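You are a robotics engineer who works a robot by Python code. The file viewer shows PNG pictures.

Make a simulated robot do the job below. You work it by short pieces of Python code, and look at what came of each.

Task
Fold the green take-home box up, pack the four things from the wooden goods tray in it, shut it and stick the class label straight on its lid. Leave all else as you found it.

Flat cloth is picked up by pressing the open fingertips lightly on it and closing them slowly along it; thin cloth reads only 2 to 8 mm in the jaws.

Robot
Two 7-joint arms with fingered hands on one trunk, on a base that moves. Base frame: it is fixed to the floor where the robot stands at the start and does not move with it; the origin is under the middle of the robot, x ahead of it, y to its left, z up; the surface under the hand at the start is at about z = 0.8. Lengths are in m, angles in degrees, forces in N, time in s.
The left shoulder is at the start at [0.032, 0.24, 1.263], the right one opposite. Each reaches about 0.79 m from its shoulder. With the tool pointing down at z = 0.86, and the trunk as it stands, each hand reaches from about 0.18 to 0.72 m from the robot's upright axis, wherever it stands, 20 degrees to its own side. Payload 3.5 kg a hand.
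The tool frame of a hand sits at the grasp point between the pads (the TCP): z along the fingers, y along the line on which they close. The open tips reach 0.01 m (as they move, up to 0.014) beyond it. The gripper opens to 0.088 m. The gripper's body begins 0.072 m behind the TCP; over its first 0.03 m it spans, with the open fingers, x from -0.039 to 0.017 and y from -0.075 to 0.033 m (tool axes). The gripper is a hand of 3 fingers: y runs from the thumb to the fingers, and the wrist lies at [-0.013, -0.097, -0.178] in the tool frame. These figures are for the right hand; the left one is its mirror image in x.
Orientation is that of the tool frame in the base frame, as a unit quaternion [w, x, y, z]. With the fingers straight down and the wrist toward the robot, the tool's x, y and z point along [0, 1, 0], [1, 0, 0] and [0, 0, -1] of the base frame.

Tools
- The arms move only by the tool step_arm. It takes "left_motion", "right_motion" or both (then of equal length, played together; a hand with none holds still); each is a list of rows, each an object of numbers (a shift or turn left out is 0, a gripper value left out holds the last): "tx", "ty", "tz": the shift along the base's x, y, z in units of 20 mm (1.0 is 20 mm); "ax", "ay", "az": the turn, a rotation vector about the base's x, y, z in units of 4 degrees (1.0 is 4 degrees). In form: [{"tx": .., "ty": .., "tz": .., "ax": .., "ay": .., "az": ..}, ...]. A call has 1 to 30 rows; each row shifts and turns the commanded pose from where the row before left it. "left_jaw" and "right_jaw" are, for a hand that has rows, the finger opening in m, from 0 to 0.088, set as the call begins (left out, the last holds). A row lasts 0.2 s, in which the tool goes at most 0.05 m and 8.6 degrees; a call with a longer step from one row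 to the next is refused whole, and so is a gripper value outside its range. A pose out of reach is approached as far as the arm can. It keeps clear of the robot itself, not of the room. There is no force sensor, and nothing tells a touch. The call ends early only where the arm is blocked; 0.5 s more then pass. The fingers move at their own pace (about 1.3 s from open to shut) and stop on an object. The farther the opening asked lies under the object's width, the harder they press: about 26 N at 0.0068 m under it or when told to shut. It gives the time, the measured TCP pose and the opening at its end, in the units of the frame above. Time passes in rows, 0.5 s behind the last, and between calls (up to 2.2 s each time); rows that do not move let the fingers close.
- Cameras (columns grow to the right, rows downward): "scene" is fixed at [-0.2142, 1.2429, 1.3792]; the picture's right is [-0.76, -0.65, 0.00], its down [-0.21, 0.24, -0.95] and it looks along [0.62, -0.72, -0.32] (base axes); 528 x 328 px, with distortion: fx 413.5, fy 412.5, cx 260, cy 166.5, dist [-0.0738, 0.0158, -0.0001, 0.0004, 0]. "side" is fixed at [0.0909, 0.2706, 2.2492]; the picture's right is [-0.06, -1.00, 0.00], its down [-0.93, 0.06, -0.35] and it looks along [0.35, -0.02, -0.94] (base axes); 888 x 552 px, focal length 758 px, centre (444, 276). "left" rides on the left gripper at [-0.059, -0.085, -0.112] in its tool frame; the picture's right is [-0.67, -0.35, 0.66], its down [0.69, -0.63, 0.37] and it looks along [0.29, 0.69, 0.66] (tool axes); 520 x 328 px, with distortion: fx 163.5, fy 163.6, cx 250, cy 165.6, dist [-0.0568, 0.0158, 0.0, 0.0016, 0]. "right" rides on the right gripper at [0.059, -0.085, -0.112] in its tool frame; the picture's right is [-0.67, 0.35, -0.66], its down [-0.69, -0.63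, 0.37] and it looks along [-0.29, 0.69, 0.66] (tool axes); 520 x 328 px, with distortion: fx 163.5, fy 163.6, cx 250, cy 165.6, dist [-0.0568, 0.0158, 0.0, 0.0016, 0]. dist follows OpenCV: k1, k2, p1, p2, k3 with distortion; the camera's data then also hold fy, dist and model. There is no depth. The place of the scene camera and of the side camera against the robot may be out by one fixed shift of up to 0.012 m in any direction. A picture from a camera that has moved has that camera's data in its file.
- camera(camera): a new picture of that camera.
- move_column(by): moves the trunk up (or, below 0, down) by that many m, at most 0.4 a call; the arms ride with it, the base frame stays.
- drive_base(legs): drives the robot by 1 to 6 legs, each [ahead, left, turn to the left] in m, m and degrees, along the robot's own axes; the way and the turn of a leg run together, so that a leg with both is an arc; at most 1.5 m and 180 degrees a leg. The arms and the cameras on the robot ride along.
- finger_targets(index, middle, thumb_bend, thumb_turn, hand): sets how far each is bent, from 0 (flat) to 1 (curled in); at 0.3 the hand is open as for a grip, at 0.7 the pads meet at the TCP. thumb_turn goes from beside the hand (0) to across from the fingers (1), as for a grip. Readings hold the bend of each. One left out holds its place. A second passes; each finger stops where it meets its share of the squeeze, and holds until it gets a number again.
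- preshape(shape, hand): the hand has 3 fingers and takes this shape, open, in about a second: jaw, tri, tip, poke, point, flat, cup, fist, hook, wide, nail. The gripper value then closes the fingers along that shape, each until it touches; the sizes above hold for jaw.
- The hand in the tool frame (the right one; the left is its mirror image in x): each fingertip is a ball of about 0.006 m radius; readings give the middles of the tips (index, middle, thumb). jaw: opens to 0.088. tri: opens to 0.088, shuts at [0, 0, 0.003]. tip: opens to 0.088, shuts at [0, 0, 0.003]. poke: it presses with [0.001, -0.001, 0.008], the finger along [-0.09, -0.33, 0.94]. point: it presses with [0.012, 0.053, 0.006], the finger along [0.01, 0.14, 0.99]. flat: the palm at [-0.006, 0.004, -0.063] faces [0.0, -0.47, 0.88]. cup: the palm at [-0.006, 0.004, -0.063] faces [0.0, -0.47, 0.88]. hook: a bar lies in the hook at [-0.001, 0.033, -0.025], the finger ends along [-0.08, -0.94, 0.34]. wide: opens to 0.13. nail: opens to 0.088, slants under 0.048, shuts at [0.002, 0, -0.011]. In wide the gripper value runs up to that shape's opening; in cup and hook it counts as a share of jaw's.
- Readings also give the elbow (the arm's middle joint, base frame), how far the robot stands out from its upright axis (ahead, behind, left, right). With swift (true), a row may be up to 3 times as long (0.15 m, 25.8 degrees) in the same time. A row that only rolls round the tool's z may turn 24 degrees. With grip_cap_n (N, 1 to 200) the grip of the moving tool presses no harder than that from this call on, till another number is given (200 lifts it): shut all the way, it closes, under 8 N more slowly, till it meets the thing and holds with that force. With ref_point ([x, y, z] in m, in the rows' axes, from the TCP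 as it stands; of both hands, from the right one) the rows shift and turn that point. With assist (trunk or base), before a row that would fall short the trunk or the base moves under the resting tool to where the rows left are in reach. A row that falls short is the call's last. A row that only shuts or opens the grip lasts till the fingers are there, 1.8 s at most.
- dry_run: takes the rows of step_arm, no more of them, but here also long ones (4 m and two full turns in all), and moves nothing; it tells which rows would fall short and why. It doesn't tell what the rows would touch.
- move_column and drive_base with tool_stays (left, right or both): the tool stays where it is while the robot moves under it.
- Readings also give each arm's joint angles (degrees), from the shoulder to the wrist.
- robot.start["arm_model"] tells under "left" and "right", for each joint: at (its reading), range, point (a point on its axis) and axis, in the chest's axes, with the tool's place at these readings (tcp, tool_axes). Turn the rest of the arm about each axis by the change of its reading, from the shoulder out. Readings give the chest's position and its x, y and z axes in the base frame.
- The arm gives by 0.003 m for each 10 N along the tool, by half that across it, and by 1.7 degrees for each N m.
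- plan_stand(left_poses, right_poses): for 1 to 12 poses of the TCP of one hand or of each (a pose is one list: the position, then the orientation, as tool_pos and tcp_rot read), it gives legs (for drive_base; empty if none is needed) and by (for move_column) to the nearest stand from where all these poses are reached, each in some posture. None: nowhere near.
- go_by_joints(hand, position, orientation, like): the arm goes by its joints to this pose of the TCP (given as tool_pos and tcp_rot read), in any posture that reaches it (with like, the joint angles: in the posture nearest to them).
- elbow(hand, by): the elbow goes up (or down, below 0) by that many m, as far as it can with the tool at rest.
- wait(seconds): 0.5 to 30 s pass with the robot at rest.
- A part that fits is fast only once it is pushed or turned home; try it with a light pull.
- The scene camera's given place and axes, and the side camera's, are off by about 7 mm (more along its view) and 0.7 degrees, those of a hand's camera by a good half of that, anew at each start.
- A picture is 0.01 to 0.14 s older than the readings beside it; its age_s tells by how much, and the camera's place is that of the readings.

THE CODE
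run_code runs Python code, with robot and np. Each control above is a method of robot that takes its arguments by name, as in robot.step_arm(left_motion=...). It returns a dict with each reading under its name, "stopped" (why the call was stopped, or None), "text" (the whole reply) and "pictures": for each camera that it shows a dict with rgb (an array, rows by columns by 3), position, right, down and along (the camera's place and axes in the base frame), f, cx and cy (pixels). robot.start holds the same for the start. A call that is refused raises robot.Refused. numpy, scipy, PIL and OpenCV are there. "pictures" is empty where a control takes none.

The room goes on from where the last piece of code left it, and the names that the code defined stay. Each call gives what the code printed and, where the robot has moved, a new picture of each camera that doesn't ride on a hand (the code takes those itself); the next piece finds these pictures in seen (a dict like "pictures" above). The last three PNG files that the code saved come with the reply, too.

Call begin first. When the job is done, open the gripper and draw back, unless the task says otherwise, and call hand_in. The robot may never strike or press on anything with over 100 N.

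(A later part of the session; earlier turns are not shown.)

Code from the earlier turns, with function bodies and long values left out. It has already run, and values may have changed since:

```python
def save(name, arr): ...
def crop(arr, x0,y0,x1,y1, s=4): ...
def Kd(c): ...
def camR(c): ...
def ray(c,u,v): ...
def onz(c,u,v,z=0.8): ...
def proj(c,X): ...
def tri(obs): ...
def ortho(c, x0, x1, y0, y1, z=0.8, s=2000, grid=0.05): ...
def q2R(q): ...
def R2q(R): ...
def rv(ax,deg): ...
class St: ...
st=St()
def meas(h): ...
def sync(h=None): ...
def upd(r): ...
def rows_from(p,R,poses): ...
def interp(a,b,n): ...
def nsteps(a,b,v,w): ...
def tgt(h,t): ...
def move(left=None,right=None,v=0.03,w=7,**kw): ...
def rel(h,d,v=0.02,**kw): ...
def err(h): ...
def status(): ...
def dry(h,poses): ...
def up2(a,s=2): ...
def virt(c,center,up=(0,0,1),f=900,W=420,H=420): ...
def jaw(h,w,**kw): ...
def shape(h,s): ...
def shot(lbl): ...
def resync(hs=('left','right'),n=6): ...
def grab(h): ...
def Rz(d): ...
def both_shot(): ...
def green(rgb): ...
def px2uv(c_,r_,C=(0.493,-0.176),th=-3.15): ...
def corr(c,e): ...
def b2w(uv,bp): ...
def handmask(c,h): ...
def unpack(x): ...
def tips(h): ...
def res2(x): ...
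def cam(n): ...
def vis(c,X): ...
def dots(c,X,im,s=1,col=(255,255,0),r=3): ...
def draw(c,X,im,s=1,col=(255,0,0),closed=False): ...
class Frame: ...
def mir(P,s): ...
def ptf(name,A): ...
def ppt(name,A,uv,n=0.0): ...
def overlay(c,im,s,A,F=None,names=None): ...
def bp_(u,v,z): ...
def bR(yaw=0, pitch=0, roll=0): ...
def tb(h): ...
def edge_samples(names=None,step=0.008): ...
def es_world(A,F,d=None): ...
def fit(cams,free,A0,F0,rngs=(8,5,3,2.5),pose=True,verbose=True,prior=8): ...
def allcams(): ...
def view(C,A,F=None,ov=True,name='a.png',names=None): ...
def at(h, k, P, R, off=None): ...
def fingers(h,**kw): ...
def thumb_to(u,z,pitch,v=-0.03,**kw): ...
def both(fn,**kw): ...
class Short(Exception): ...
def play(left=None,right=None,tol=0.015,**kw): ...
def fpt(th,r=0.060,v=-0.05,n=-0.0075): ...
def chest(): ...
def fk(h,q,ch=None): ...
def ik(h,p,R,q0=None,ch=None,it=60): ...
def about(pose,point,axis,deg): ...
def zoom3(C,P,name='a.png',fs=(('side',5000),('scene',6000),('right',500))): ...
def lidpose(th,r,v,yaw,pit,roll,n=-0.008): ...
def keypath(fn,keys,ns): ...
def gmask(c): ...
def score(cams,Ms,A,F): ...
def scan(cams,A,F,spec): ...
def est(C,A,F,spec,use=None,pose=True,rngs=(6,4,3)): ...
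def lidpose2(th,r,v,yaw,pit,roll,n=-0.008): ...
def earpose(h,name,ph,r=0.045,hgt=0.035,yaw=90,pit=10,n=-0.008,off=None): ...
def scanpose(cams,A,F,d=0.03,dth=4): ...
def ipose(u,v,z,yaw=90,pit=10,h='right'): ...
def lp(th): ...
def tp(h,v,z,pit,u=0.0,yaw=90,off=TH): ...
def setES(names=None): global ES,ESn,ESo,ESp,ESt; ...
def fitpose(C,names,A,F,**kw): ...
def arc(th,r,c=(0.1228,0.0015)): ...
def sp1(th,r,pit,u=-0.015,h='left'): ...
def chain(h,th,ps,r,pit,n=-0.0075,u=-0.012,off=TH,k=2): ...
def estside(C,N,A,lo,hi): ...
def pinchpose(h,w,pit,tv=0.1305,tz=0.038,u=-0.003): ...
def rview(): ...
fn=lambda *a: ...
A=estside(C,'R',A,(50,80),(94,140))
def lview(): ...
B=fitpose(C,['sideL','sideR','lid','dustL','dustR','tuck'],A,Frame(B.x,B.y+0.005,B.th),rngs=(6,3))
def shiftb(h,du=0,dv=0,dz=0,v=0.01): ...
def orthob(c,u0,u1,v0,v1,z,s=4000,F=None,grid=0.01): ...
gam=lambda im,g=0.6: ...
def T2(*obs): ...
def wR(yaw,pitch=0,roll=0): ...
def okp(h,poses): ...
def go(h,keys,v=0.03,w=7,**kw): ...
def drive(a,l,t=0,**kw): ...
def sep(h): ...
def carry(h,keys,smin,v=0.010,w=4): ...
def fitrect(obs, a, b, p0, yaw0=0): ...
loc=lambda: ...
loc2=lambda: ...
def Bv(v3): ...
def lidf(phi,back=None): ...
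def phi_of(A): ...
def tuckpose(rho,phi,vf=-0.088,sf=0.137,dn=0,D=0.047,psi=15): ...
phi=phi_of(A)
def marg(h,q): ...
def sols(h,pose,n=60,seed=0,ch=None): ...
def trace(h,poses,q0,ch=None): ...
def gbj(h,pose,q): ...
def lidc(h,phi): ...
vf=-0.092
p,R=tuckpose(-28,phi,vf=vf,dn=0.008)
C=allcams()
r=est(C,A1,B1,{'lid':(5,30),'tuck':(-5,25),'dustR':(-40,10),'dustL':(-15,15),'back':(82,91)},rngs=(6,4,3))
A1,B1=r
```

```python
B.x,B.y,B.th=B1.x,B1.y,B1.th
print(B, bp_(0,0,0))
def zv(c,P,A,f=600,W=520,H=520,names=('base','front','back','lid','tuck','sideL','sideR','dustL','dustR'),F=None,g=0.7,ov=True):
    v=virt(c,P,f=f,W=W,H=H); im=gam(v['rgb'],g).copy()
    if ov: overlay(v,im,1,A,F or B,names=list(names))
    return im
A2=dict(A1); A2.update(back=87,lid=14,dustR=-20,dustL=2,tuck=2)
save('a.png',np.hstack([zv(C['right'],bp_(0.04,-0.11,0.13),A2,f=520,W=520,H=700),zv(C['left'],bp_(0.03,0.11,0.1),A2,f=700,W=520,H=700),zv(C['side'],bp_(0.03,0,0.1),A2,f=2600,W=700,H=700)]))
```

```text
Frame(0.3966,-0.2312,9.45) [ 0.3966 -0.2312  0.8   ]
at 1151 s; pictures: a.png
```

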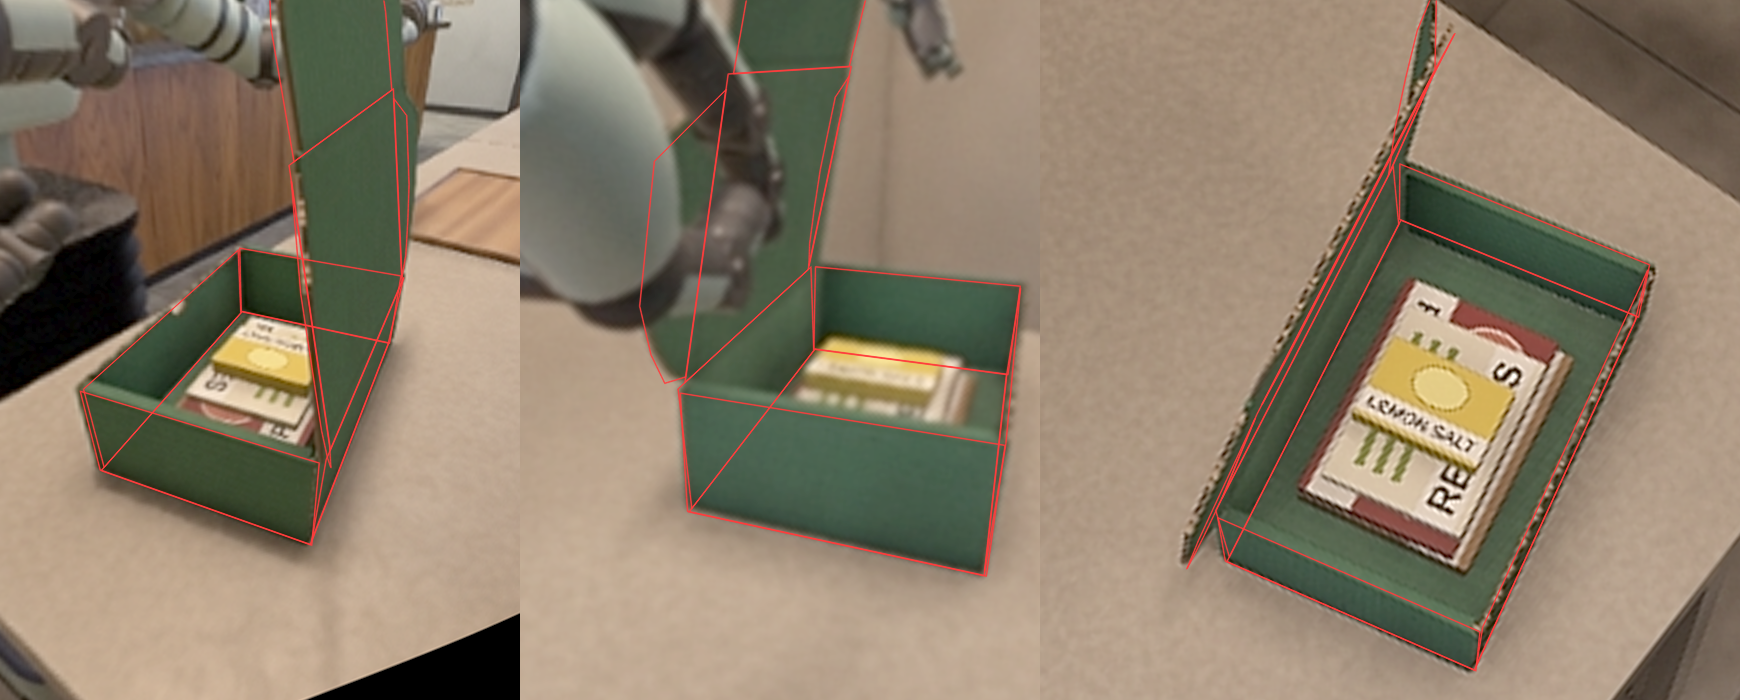

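```python
A.update(back=88,lid=10.5,tuck=1,dustR=-20,dustL=2)
phi=phi_of(A); print(phi)
shape('left','jaw'); jaw('left',0.03,grip_cap_n=200)
def holdpose(v,z,pit=8,yaw=0,u=-0.0785): return (bp_(u,v,z),bR(yaw,pit))
kh0=(bp_(-0.09,0.16,0.15),bR(-25,10)); kh1=holdpose(0.035,0.11); kh2=holdpose(0.035,0.042)
print(dry('left',interp(st.cmd['left'],kh0,8)+interp(kh0,kh1,6)+interp(kh1,kh2,3)))
D=0.052
def tk(rho,ph,**k): 
    k.setdefault('vf',-0.092); k.setdefault('D',D); k.setdefault('sf',0.139); k.setdefault('psi',15); return tuckpose(rho,ph,**k)
kB=tk(-40,phi,vf=-0.20,dn=0.006); kC=tk(-40,phi,dn=0.006)
path=interp(st.cmd['right'],kB,4)+interp(kB,kC,3)+[tk(-30,75),tk(-15,68),tk(0,64)]+[tk(r,64) for r in (20,40,60,70,80)]
print(dry('right',path))
```

```text
81.5
left hand would fall short: row 4, 5, 6, 7, 8, 9, 10, 11, 12, 13, 14 (row 4: joint 4 at its end (1 is at the shoulder); short by 0.011 m and 4.0 degrees; another posture of the arm reaches the last pose; with assist the robot looks for a place from which the rows are in reach)
left fingertips at the last pose, as now bent (base frame): [[0.333, -0.21, 0.842], [0.332, -0.196, 0.842], [0.294, -0.212, 0.837]]
right hand would fall short: row 3, 4, 14, 15 (row 3: joint 6 at its end (1 is at the shoulder); short by 0.005 m and 2.0 degrees; another posture of the arm reaches the last pose; with assist the robot looks for a place from which the rows are in reach)
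right fingertips at the last pose, as now bent (base frame): [[0.42, -0.32, 1.002], [0.424, -0.318, 0.989], [0.38, -0.338, 0.985]]
at 1154 s; pictures: scene, side
```

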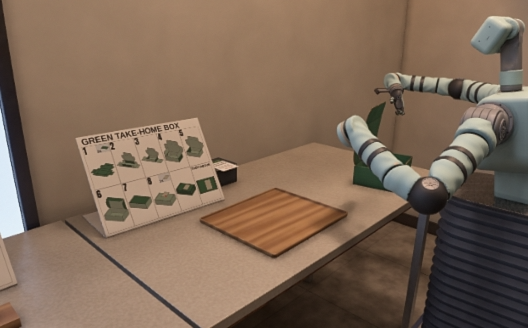

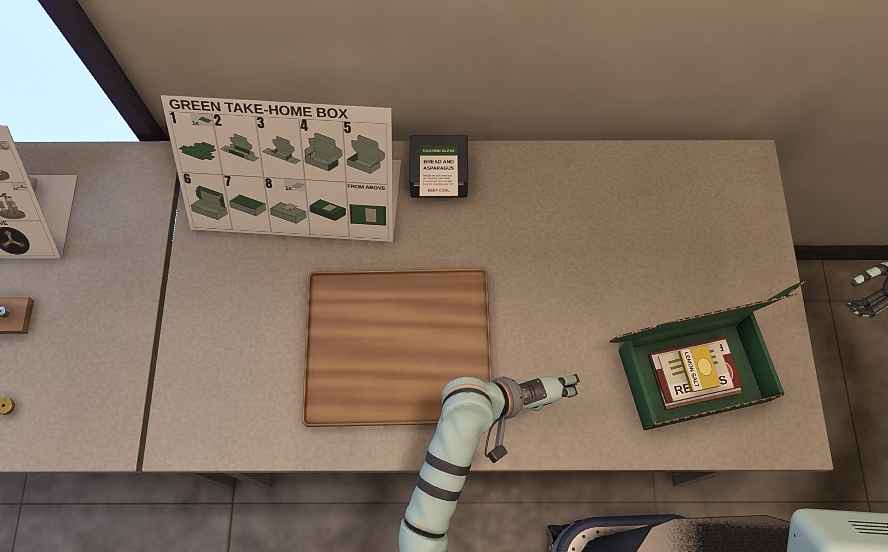

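```python
q0=np.array(st.last['right_joint angles']); print(q0)
for psi in (15,5,-5):
    kB=tk(-40,phi,vf=-0.17,dn=0.006,psi=psi); kC=tk(-40,phi,dn=0.006,psi=psi)
    path=interp(st.cmd['right'],kB,4)+interp(kB,kC,3)+[tk(-30,75,psi=psi),tk(-15,68,psi=psi),tk(0,64,psi=psi)]+[tk(r,64,psi=psi) for r in (20,40,60,70,80)]
    t=trace('right',path,q0)
    print(psi,dry('right',path).split('\n')[0][:260])
    for i in (3,6,11,14): print('    ',np.round(t[i][0]),round(t[i][1],4),np.round(t[i][2],2))
```

```text
[  83.8   58.8  -64.7   53.7  -93.7  148.6 -121. ]
15 right hand would fall short: row 14, 15 (row 14: joint 7 at its end (1 is at the shoulder); short by 0.002 m and 6.0 degrees; another posture of the arm reaches the last pose; with assist the robot looks for a place from which the rows are in reach)
     [ 103.   39. -122.   30.  -73.  162. -163.] 0.0016 [ 0.31 -0.52  1.17]
     [ 106.   40. -114.   46.  -51.  132. -131.] 0.0 [ 0.31 -0.51  1.19]
     [  58.   74.  -58.  106.  -30.   43. -170.] 0.0 [ 0.16 -0.7   1.09]
     [  21.   28.   -0.  106.  -93.   68. -170.] 0.0635 [ 0.09 -0.62  0.89]
5 right hand would fall short: row 15 (row 15: joint 7 at its end (1 is at the shoulder); short by 0.004 m and 9.0 degrees; another posture of the arm reaches the last pose; with assist the robot looks for a place from which the rows are in reach)
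     [  85.   50.  -64.   47.  -94.  143. -121.] 0.0 [ 0.28 -0.59  1.12]
     [ 80.  45. -53.  59. -90. 128. -98.] 0.0 [ 0.28 -0.57  1.1 ]
     [  29.   51.  -14.  114.  -89.   56. -131.] 0.0 [ 0.12 -0.66  0.95]
     [  19.   38.   -9.  112.  -81.   46. -170.] 0.0401 [ 0.07 -0.58  0.86]
-5 right hand would fall short: row 15 (row 15: joint 7 at its end (1 is at the shoulder); short by 0.001 m and 3.0 degrees; another posture of the arm reaches the last pose; with assist the robot looks for a place from which the rows are in reach)
     [ 76.  55. -51.  60. -87. 126. -97.] 0.0 [ 0.25 -0.62  1.1 ]
     [ 73.  50. -45.  71. -85. 113. -79.] 0.0 [ 0.26 -0.6   1.08]
     [  26.   56.  -18.  122.  -99.   41. -109.] 0.0 [ 0.1  -0.68  0.96]
     [  16.   36.   -9.  116.  -83.   37. -170.] 0.0202 [ 0.05 -0.57  0.85]
at 1154 s; pictures: scene, side
```

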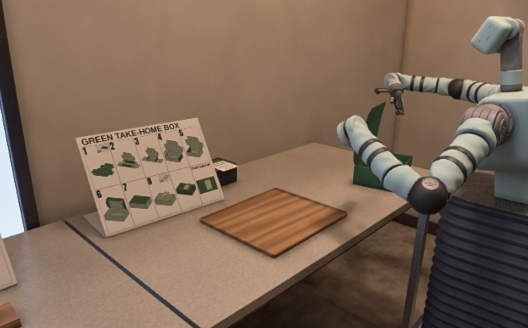

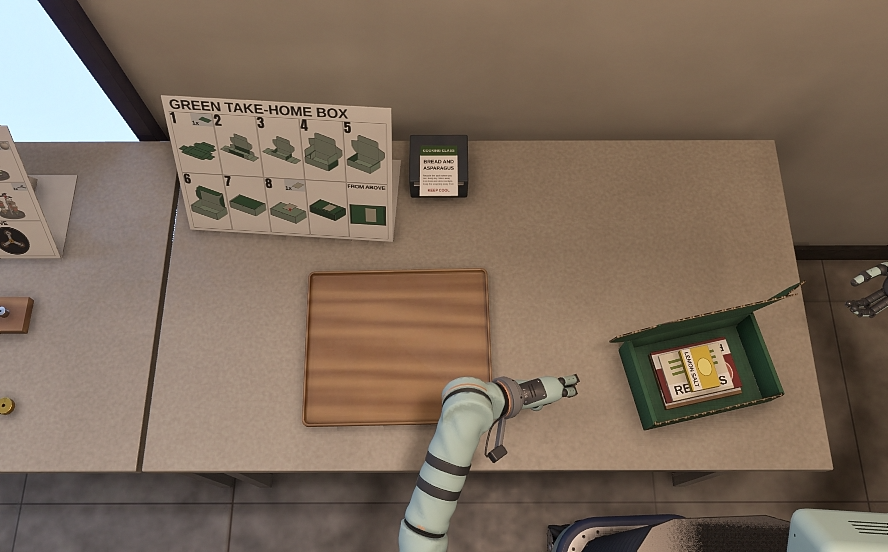

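```python
psi=5
kB=tk(-40,phi,vf=-0.16,dn=0.006,psi=psi); kC=tk(-40,phi,dn=0.006,psi=psi)
sched=lambda r: np.interp(r,[-40,-25,0,30,82],[phi,phi-3,68,68,77])
path=interp(st.cmd['right'],kB,4)+interp(kB,kC,3)+[tk(r,sched(r),psi=psi) for r in (-25,0,20,40,60,70,76,82)]
print(dry('right',path))
kl1=(bp_(-0.02,0.119,0.115),bR(-90,0)); kl2=(bp_(-0.02,0.119,0.040),bR(-90,0))
jaw('left',0.032,grip_cap_n=200)
go('left',[(bp_(-0.04,0.20,0.15),bR(-85,10)),kl1],v=0.025)
go('left',[kl2],v=0.012)
jaw('left',0.0)
print(tb('left'),st.last['left_opening'],err('left'))
go('left',[(bp_(-0.02,0.119,0.034),bR(-90,0))],v=0.003)
print(tb('left'),st.last['left_opening'],err('left'))
go('right',[kB],v=0.015)
go('right',[tk(-40,phi,vf=-0.125,dn=0.006,psi=psi)],v=0.01)
print(lidc('right',phi))
C=allcams(); view(C,A,B,True,'b.png')
```

```text
every row is in reach
right fingertips at the last pose, as now bent (base frame): [[0.45, -0.315, 1.016], [0.452, -0.313, 1.002], [0.405, -0.326, 1.007]]
[[-24.4 112.9  36.6]
 [-12.1 111.8  36.6]
 [-20.1 128.4  37.8]] 0.004 (array([ 0.1, -0.5, -0.5]), array([-0. ,  0.2, -0. ]))
[[-24.3 113.1  35.4]
 [-12.  112.   35.4]
 [-19.6 127.7  36. ]] 0.0036 (array([ 0.1, -0.2,  4.3]), array([-0.2, -0. ,  0.1]))
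[[ 135.7   10.7 -124. ]
 [ 144.3   23.  -123.4]
 [ 175.6  -14.7 -121.4]]
at 1164 s; pictures: scene, side, b.png
```

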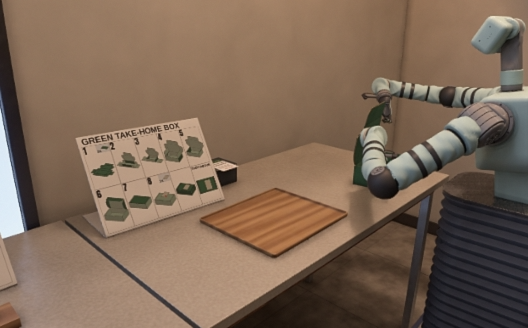

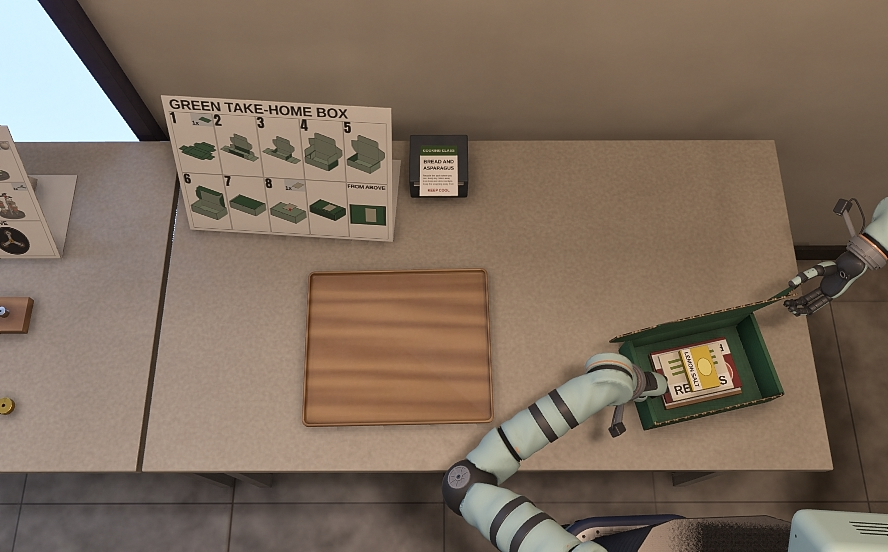

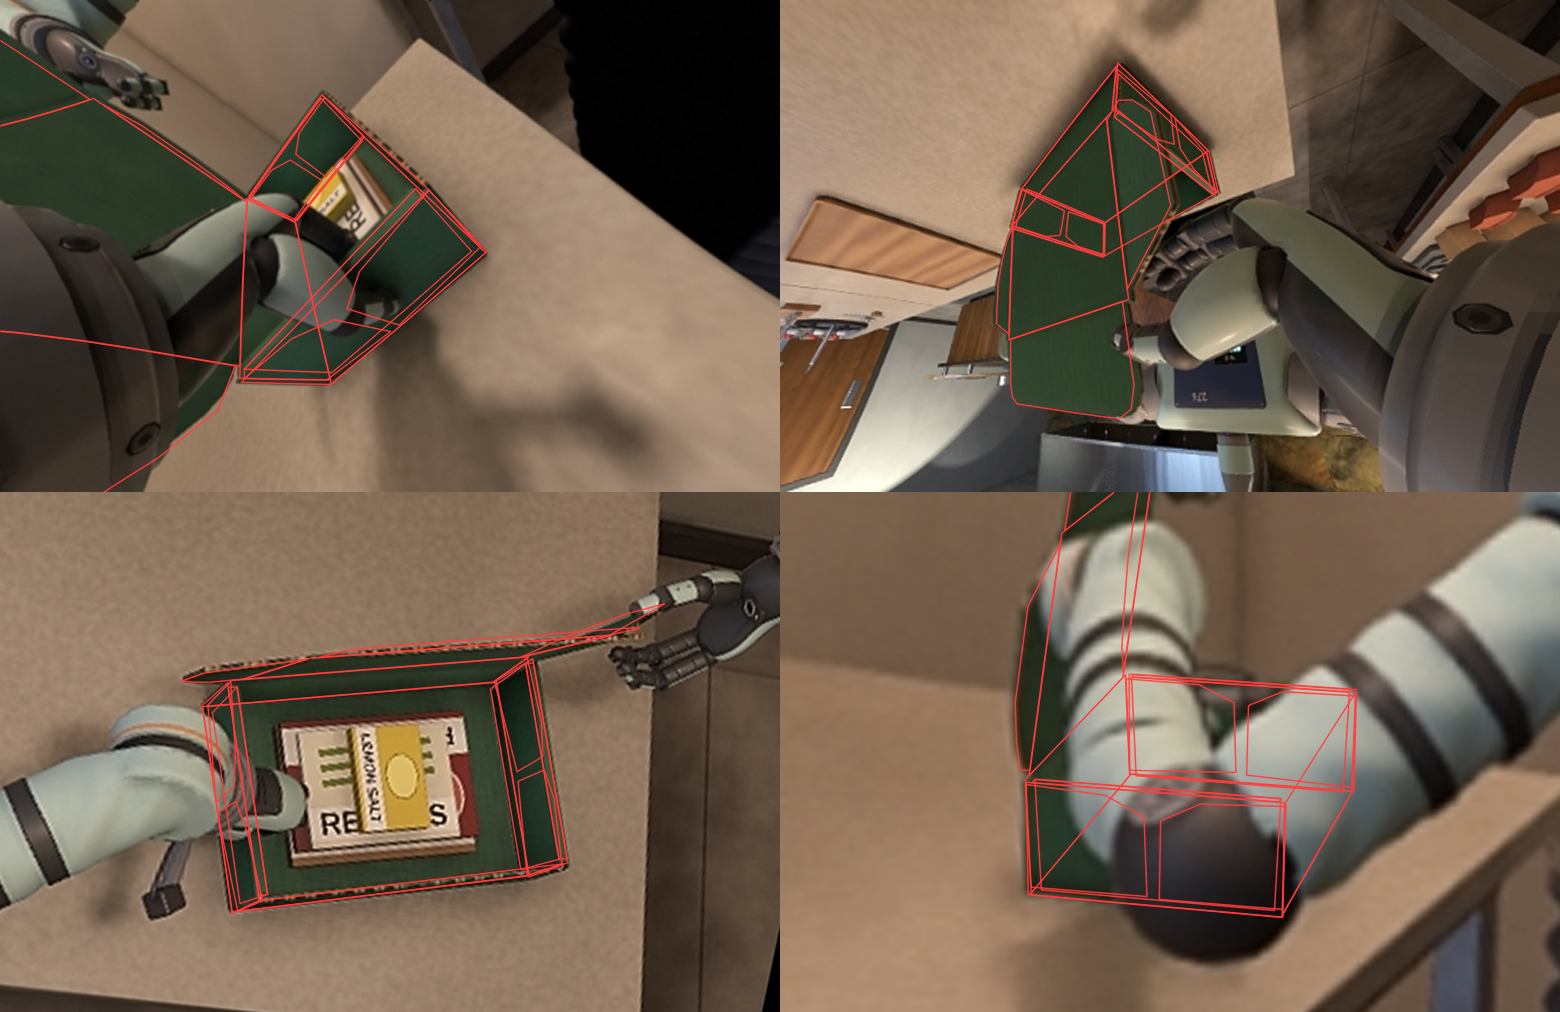

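```python
jaw('right',0.041,grip_cap_n=200)
go('right',[kC],v=0.008)
print(lidc('right',phi))
play(right=[tk(r,sched(r),psi=psi,dn=max(0,np.interp(r,[-40,-25],[0.006,0]))) for r in np.linspace(-37,20,18)])
print(lidc('right',68)); status()
C=allcams()
A2=dict(A); A2['tuck']=50; A2['lid']=180-88-68
view(C,A2,B,True,'b.png')
```

```text
[[133.4  14.8 -89.7]
 [143.7  24.5 -89.2]
 [178.4 -16.9 -87.4]]
[[141.9   8.9 -89. ]
 [136.3  23.9 -89.4]
 [187.3  35.4 -92.6]]
left [ 0.3582 -0.1152  0.8381] err [0.8 1.9 4.1] [-0.1 -0.   0.1] open 0.0032 q [42.6, 49.7, -38.6, 119.0, 95.3, -80.6, 4.8] elb [0.2013, 0.2196, 0.9638]
right [ 0.4111 -0.3243  1.0176] err [-2.7  1.7 -1.8] [-0.3  0.7 -0.2] open 0.0397 q [41.4, 55.7, -19.3, 110.1, -93.6, 71.6, -108.2] elb [0.1593, -0.6681, 0.9928]
at 1170 s; pictures: scene, side, b.png
```

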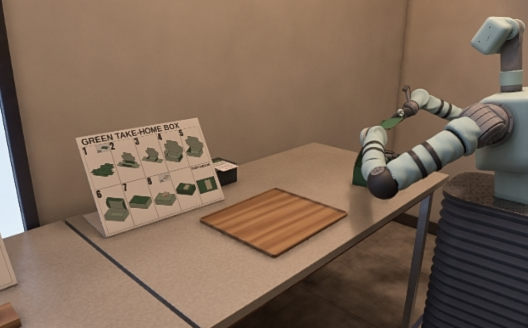

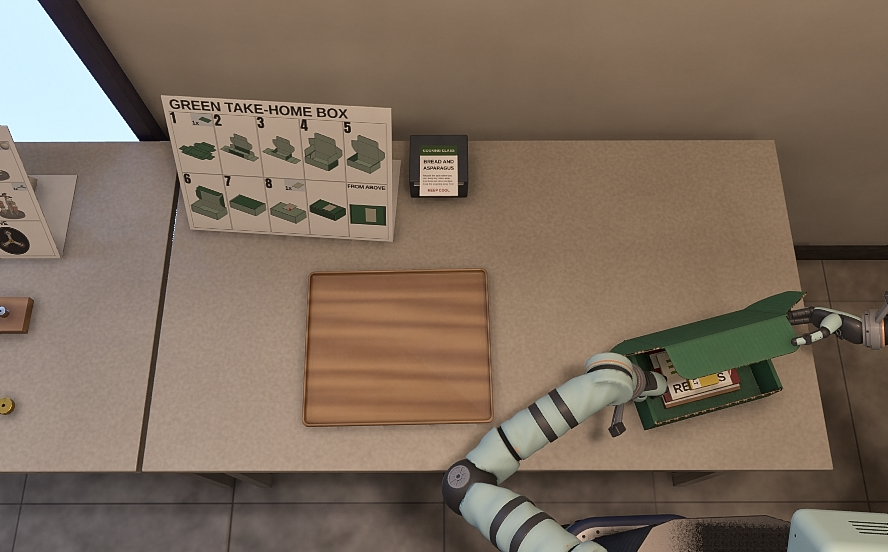

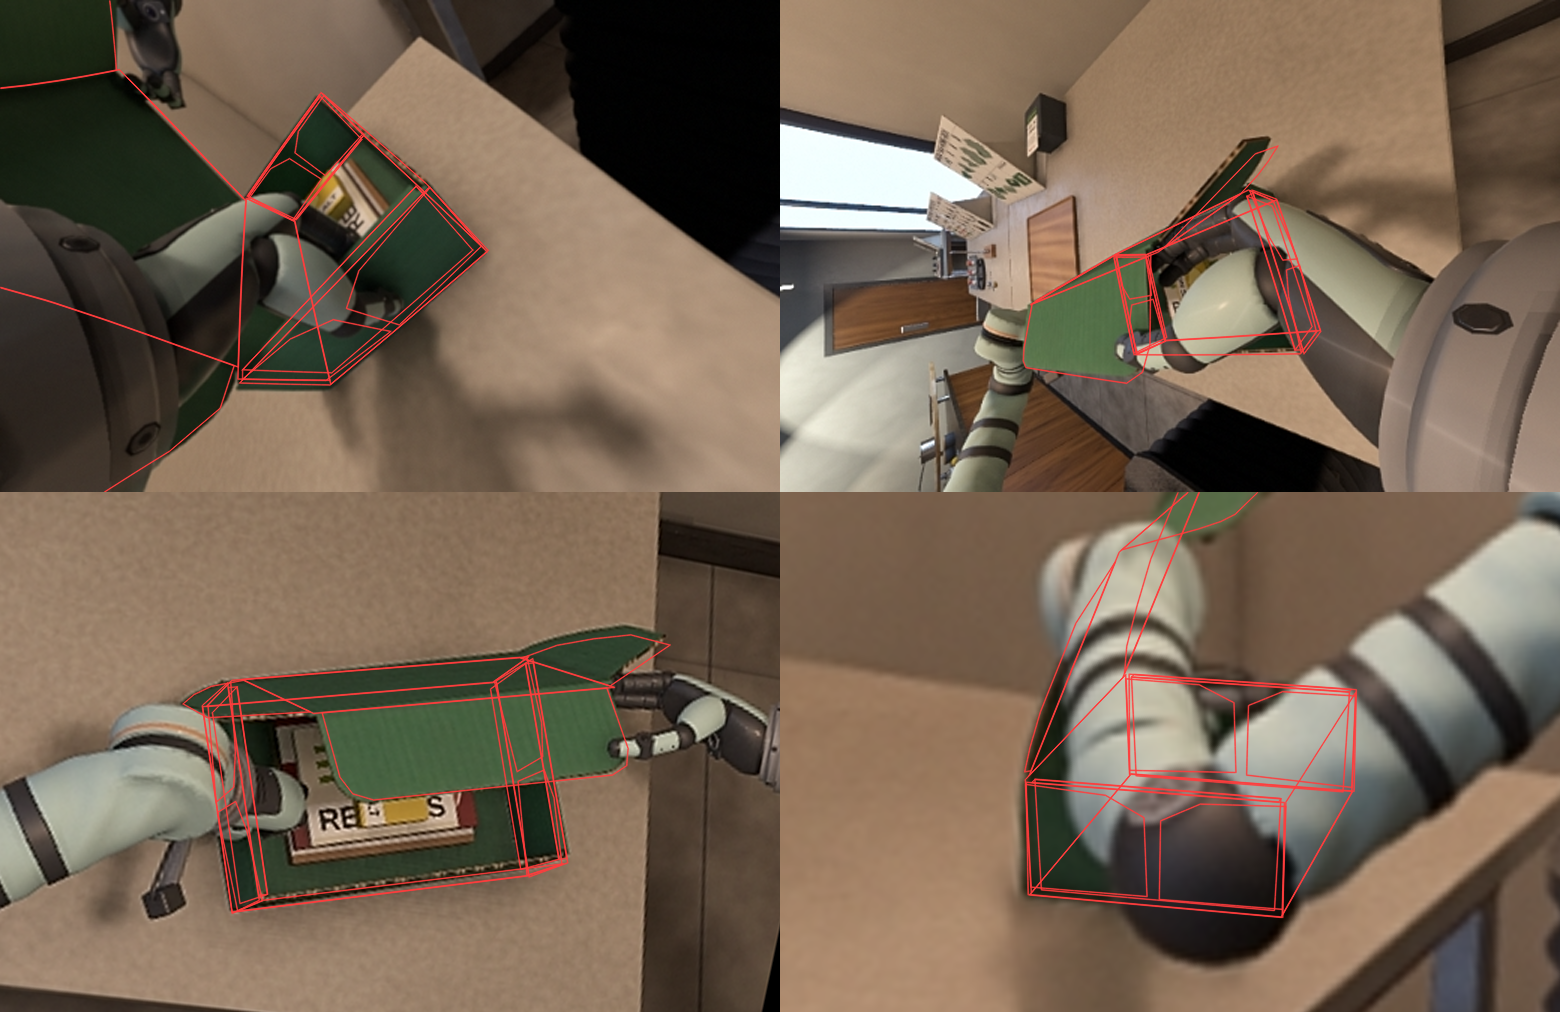

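```python
play(right=[tk(r,sched(r),psi=psi,D=Dd,vf=v_) for r,Dd,v_ in zip(np.linspace(23,55,9),np.linspace(0.050,0.046,9),np.linspace(-0.092,-0.089,9))],right_jaw=0.034)
print(lidc('right',sched(55)),st.last['right_opening'],err('right'),err('left'))
play(right=[tk(r,sched(r),psi=psi,D=0.046,vf=-0.089) for r in np.linspace(58,76,7)])
ph=sched(76); print(ph,lidc('right',ph)); status()
C=allcams()
A2=dict(A); A2['tuck']=100; A2['lid']=180-88-ph
view(C,A2,B,True,'b.png')
```

```text
[[147.1  10.8 -89.6]
 [135.1  17.9 -88.7]
 [171.2  44.6 -92.8]] 0.031 (array([-2.5, -0.2,  0.1]), array([ 0. ,  0.2, -0.3])) (array([-1.2, -0. ,  5.1]), array([-0.1, -0. ,  0.1]))
75.96153846153847 [[146.5   6.2 -88. ]
 [132.2  13.8 -88.2]
 [157.5  48.7 -92.2]]
left [ 0.3562 -0.1169  0.8389] err [-1.2  0.2  4.9] [-0.1 -0.   0.1] open 0.0029 q [42.6, 49.6, -38.6, 119.0, 95.3, -80.6, 4.9] elb [0.2041, 0.2187, 0.9652]
right [ 0.4287 -0.3198  1.0107] err [0.1 1.3 1. ] [-0.1  0.9 -0.2] open 0.0323 q [28.8, 37.9, -9.6, 106.4, -85.6, 55.0, -159.6] elb [0.1237, -0.6177, 0.9032]
at 1175 s; pictures: scene, side, b.png
```

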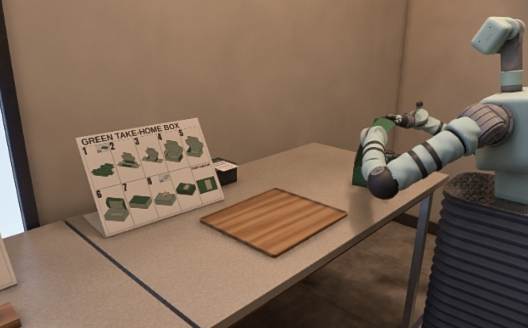

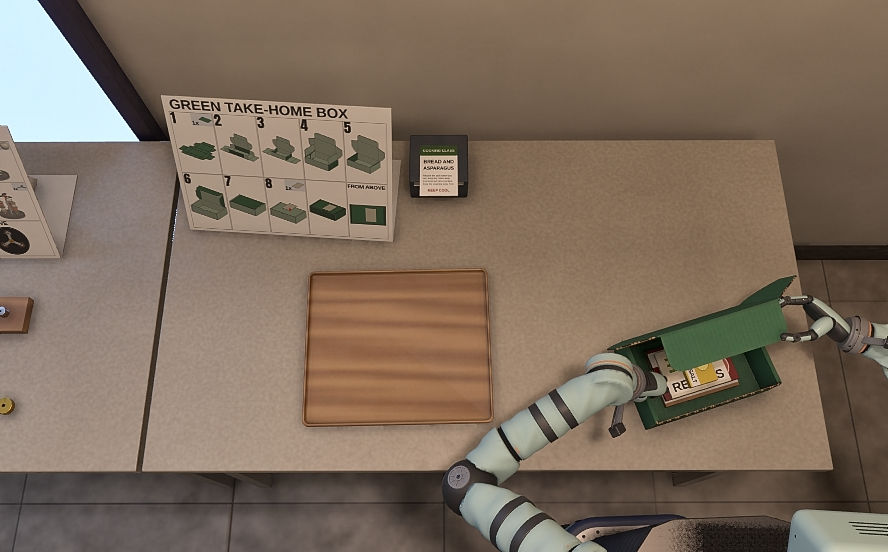

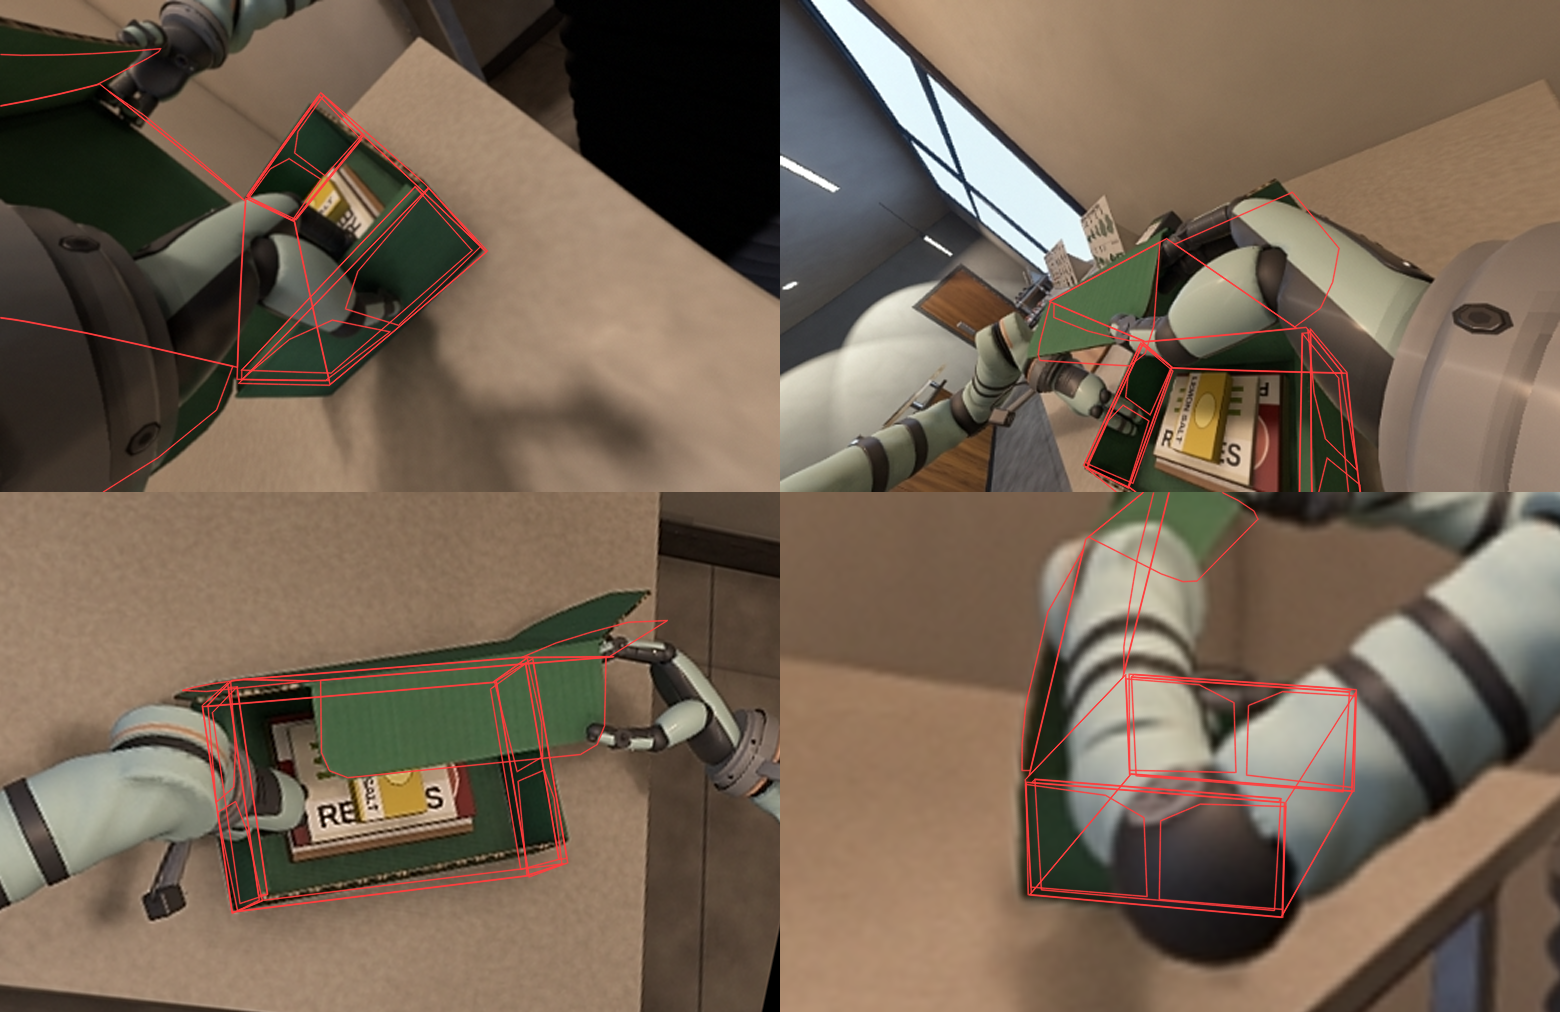

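```python
play(right=[tk(r,ph,psi=psi,D=0.046,vf=-0.089,sf=s_) for r,s_ in zip(np.linspace(77,80,4),np.linspace(0.137,0.132,4))])
print(lidc('right',ph))
C0=allcams()
upd(robot.wait(seconds=1.0))
play(right=[tk(r,p_,psi=psi,D=0.046,vf=-0.089,sf=s_,dn=dn_) for r,s_,p_,dn_ in zip(np.linspace(76,15,13),np.linspace(0.133,0.139,13),np.linspace(ph,80,13),np.linspace(0,0.002,13))])
C=allcams()
save('a.png',np.vstack([up2(C0['right']['rgb']),up2(C['right']['rgb'])]))
print(lidc('right',80))
```

```text
[[140.7   7.1 -89. ]
 [127.2  13.  -89.2]
 [147.5  50.7 -93.9]]
[[141.3  10.5 -86.6]
 [138.4  23.8 -87.7]
 [184.7  25.9 -87.9]]
at 1180 s; pictures: scene, side, a.png
```

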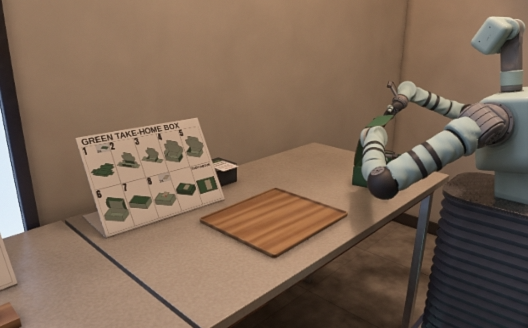

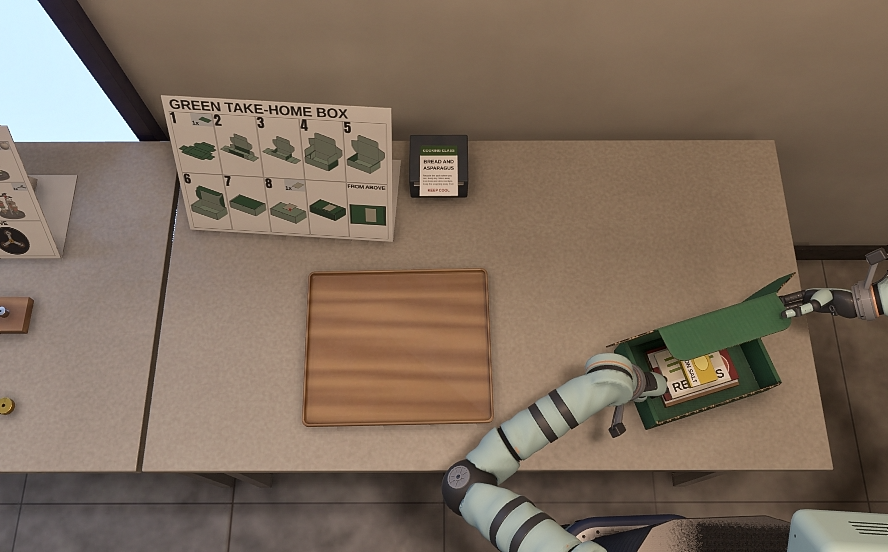

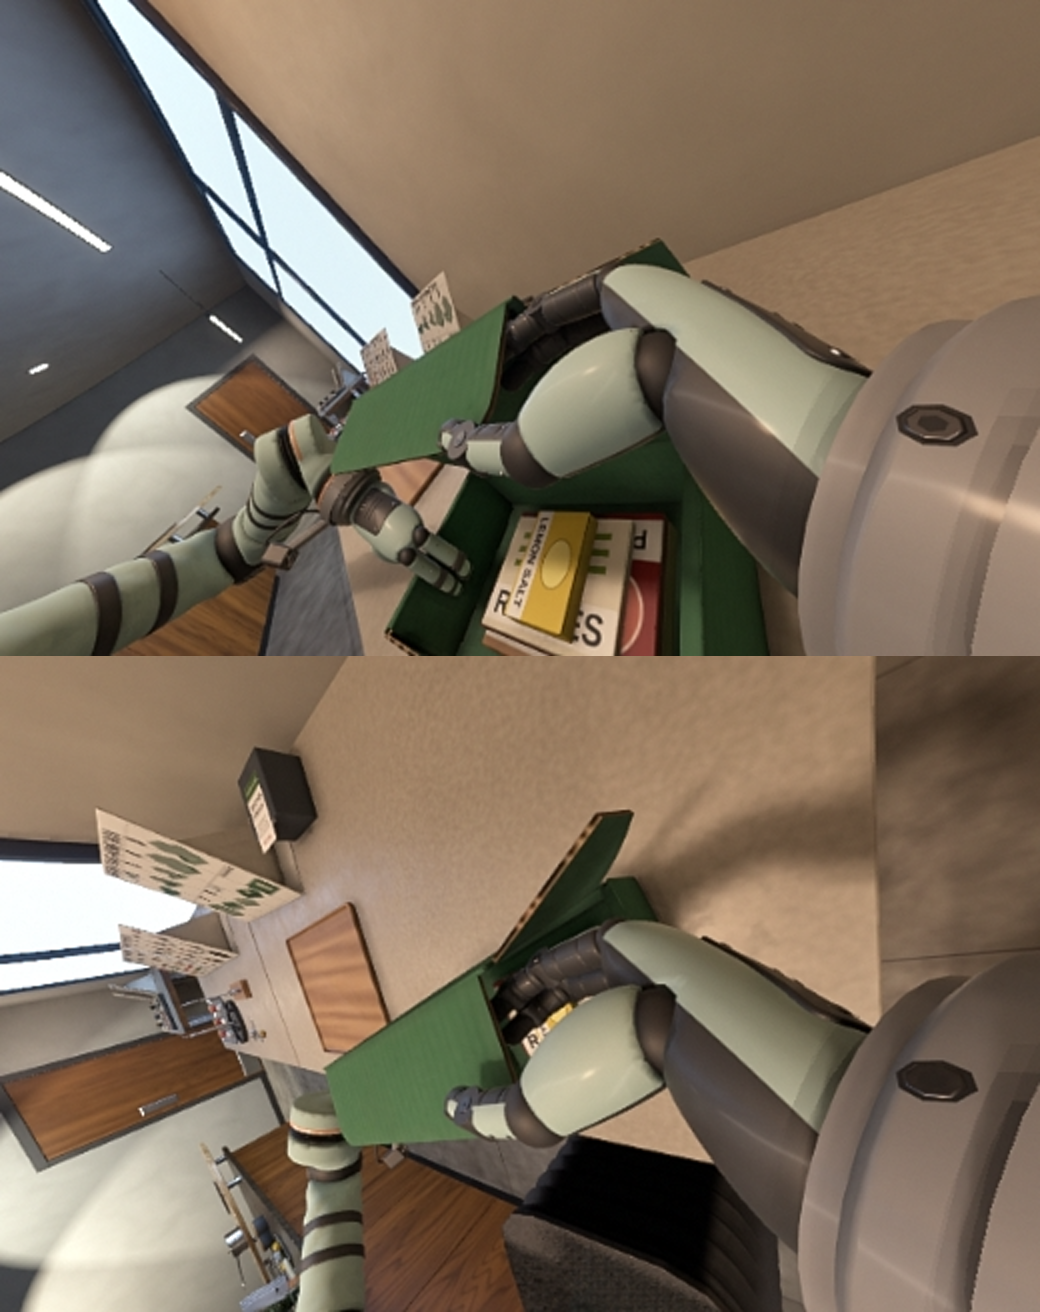

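```python
p,R=st.cmd['right']
go('right',[(p+Bv((-0.003,-0.04,0.001)),R),(p+Bv((-0.01,-0.13,0.005)),R)],v=0.01)
C=allcams()
A1=dict(A); A1.update(lid=13,tuck=68,dustR=-30)
B1=Frame(0.399,-0.231,13)
A1,B1=est(C,A1,B1,{'lid':(0,30),'tuck':(45,90),'dustR':(-50,0),'dustL':(-15,15)},rngs=(8,5,3))
view(C,A1,B1,True,'b.png')
```

```text
Frame(0.4070,-0.2278,13.37) {'lid': (13.2, 82), 'tuck': (68.3, 146), 'dustR': (-17.9, 68), 'dustL': (378.7, 21)} n [247, 148, 171, 226] med 0.51
at 1183 s; pictures: scene, side, b.png
```

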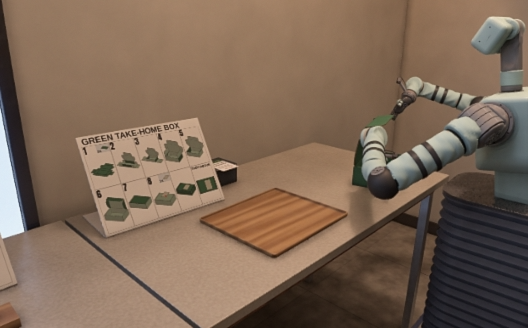

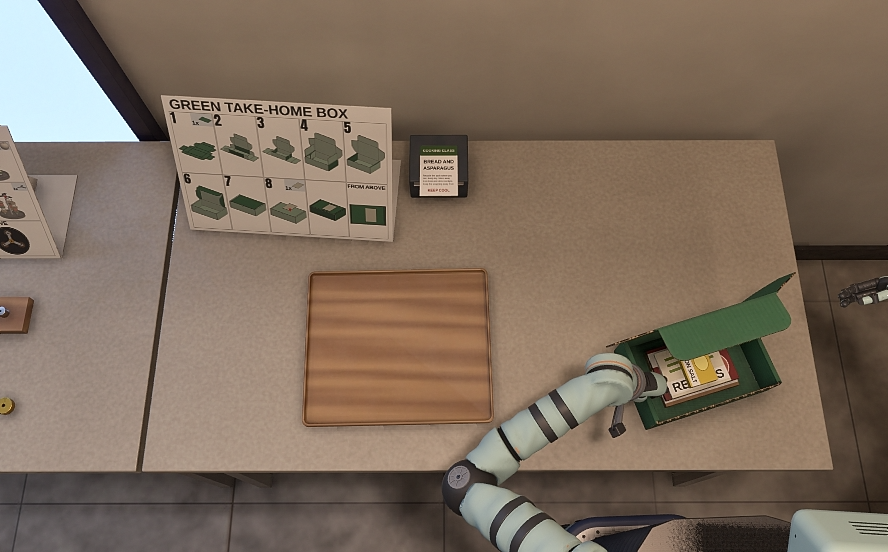

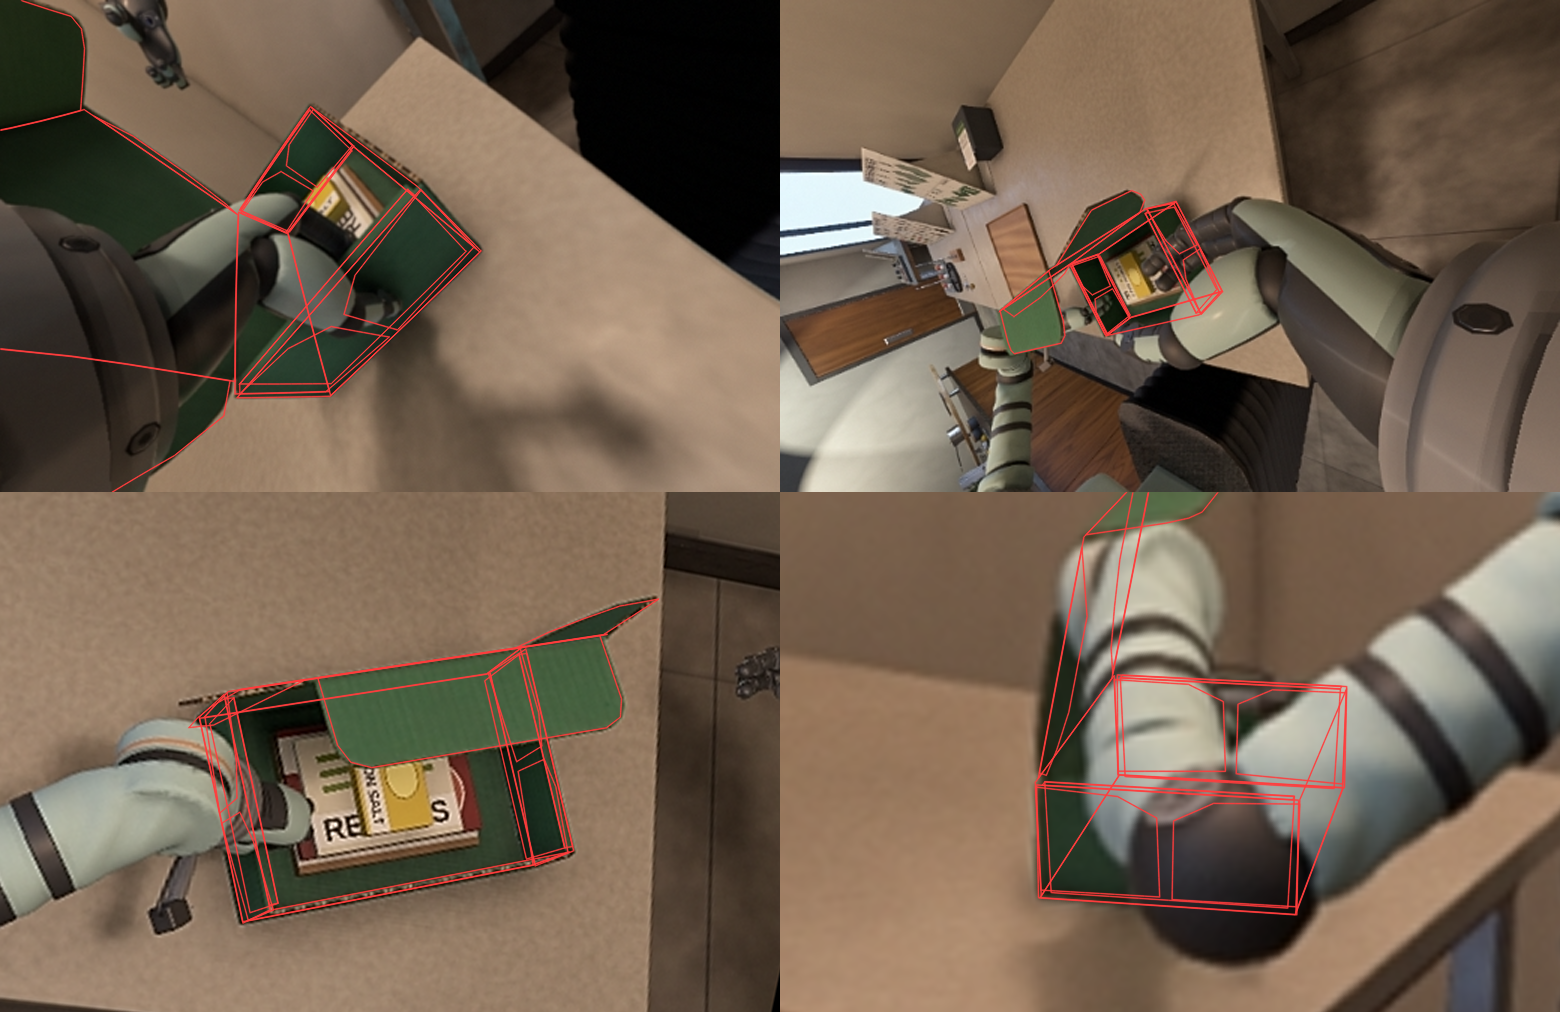

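```python
B.x,B.y,B.th=B1.x,B1.y,B1.th
A.update(lid=13.2,tuck=68,dustR=-19,dustL=2); phi=phi_of(A)
def dustpt(h,beta,phi,s=0.07,w=0.055,off=0.008):
    H,d,n=lidf(phi); sg=1 if h=='left' else -1; out=np.array([0,sg,0.]); b=np.radians(beta)
    return H+s*d+0.1115*out+w*(np.cos(b)*out+np.sin(b)*n)+off*(np.sin(b)*out-np.cos(b)*n)
def dustpose(h,beta,phi,yaw=90,pit=38,**k):
    P=dustpt(h,beta,phi,**k); return ipose(P[0],P[1],P[2],yaw,pit,h)
kS=dustpose('right',-19,phi,yaw=92,off=0.02,w=0.10)
go('right',[(np.array([0.42,-0.60,1.04]),st.cmd['right'][1])],v=0.025)
kF=(np.array([0.42,-0.63,1.03]),bR(75,35))
s=[x for x in sols('right',kF,40) if x[1][5]<0]
for m,q,e in s[:4]: print('   ',round(m),np.round(q),np.round(e,2))
t=trace('right',interp(kF,kS,5)+[dustpose('right',b,phi,yaw=np.interp(b,[-19,30],[92,80])) for b in (-19,0,30,60,100)],s[0][1])
for q,e,el in t: print(np.round(q),round(e,4),np.round(el,2))
```

```text
27 [  81.   82.  -87.   51. -137. -126.  -61.] [ 0.17 -0.7   1.16]
    24 [  78.   82.  -80.   51. -140. -127.  -59.] [ 0.16 -0.7   1.16]
    4 [  58.   74.  -34.   50. -160. -134.  -40.] [ 0.16 -0.7   1.1 ]
    2 [  56.   73.  -29.   50. -162. -135.  -38.] [ 0.16 -0.7   1.1 ]
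[  82.   72.  -87.   44. -137. -127.  -61.] 0.0 [ 0.21 -0.68  1.14]
[  83.   58.  -86.   28. -133. -136.  -56.] 0.0001 [ 0.25 -0.63  1.12]
[  84.   42.  -98.    5. -114. -149.  -49.] 0.016 [ 0.28 -0.58  1.1 ]
[  83.   36. -105.    4. -116. -139.  -59.] 0.041 [ 0.29 -0.56  1.09]
[  83.   32. -108.    4. -120. -130.  -66.] 0.0677 [ 0.3  -0.54  1.08]
[  83.   29. -107.    4. -119. -133.  -63.] 0.0362 [ 0.3  -0.52  1.07]
[  82.   30. -105.    4. -117. -135.  -62.] 0.0138 [ 0.3  -0.53  1.07]
[  80.   31. -105.    4. -113. -137.  -59.] 0.0229 [ 0.3  -0.51  1.04]
[  79.   30. -107.    4. -107. -141.  -56.] 0.0416 [ 0.29 -0.51  1.03]
[  79.   26. -113.    4. -101. -142.  -56.] 0.06 [ 0.29 -0.49  1.03]
at 1185 s; pictures: scene, side
```

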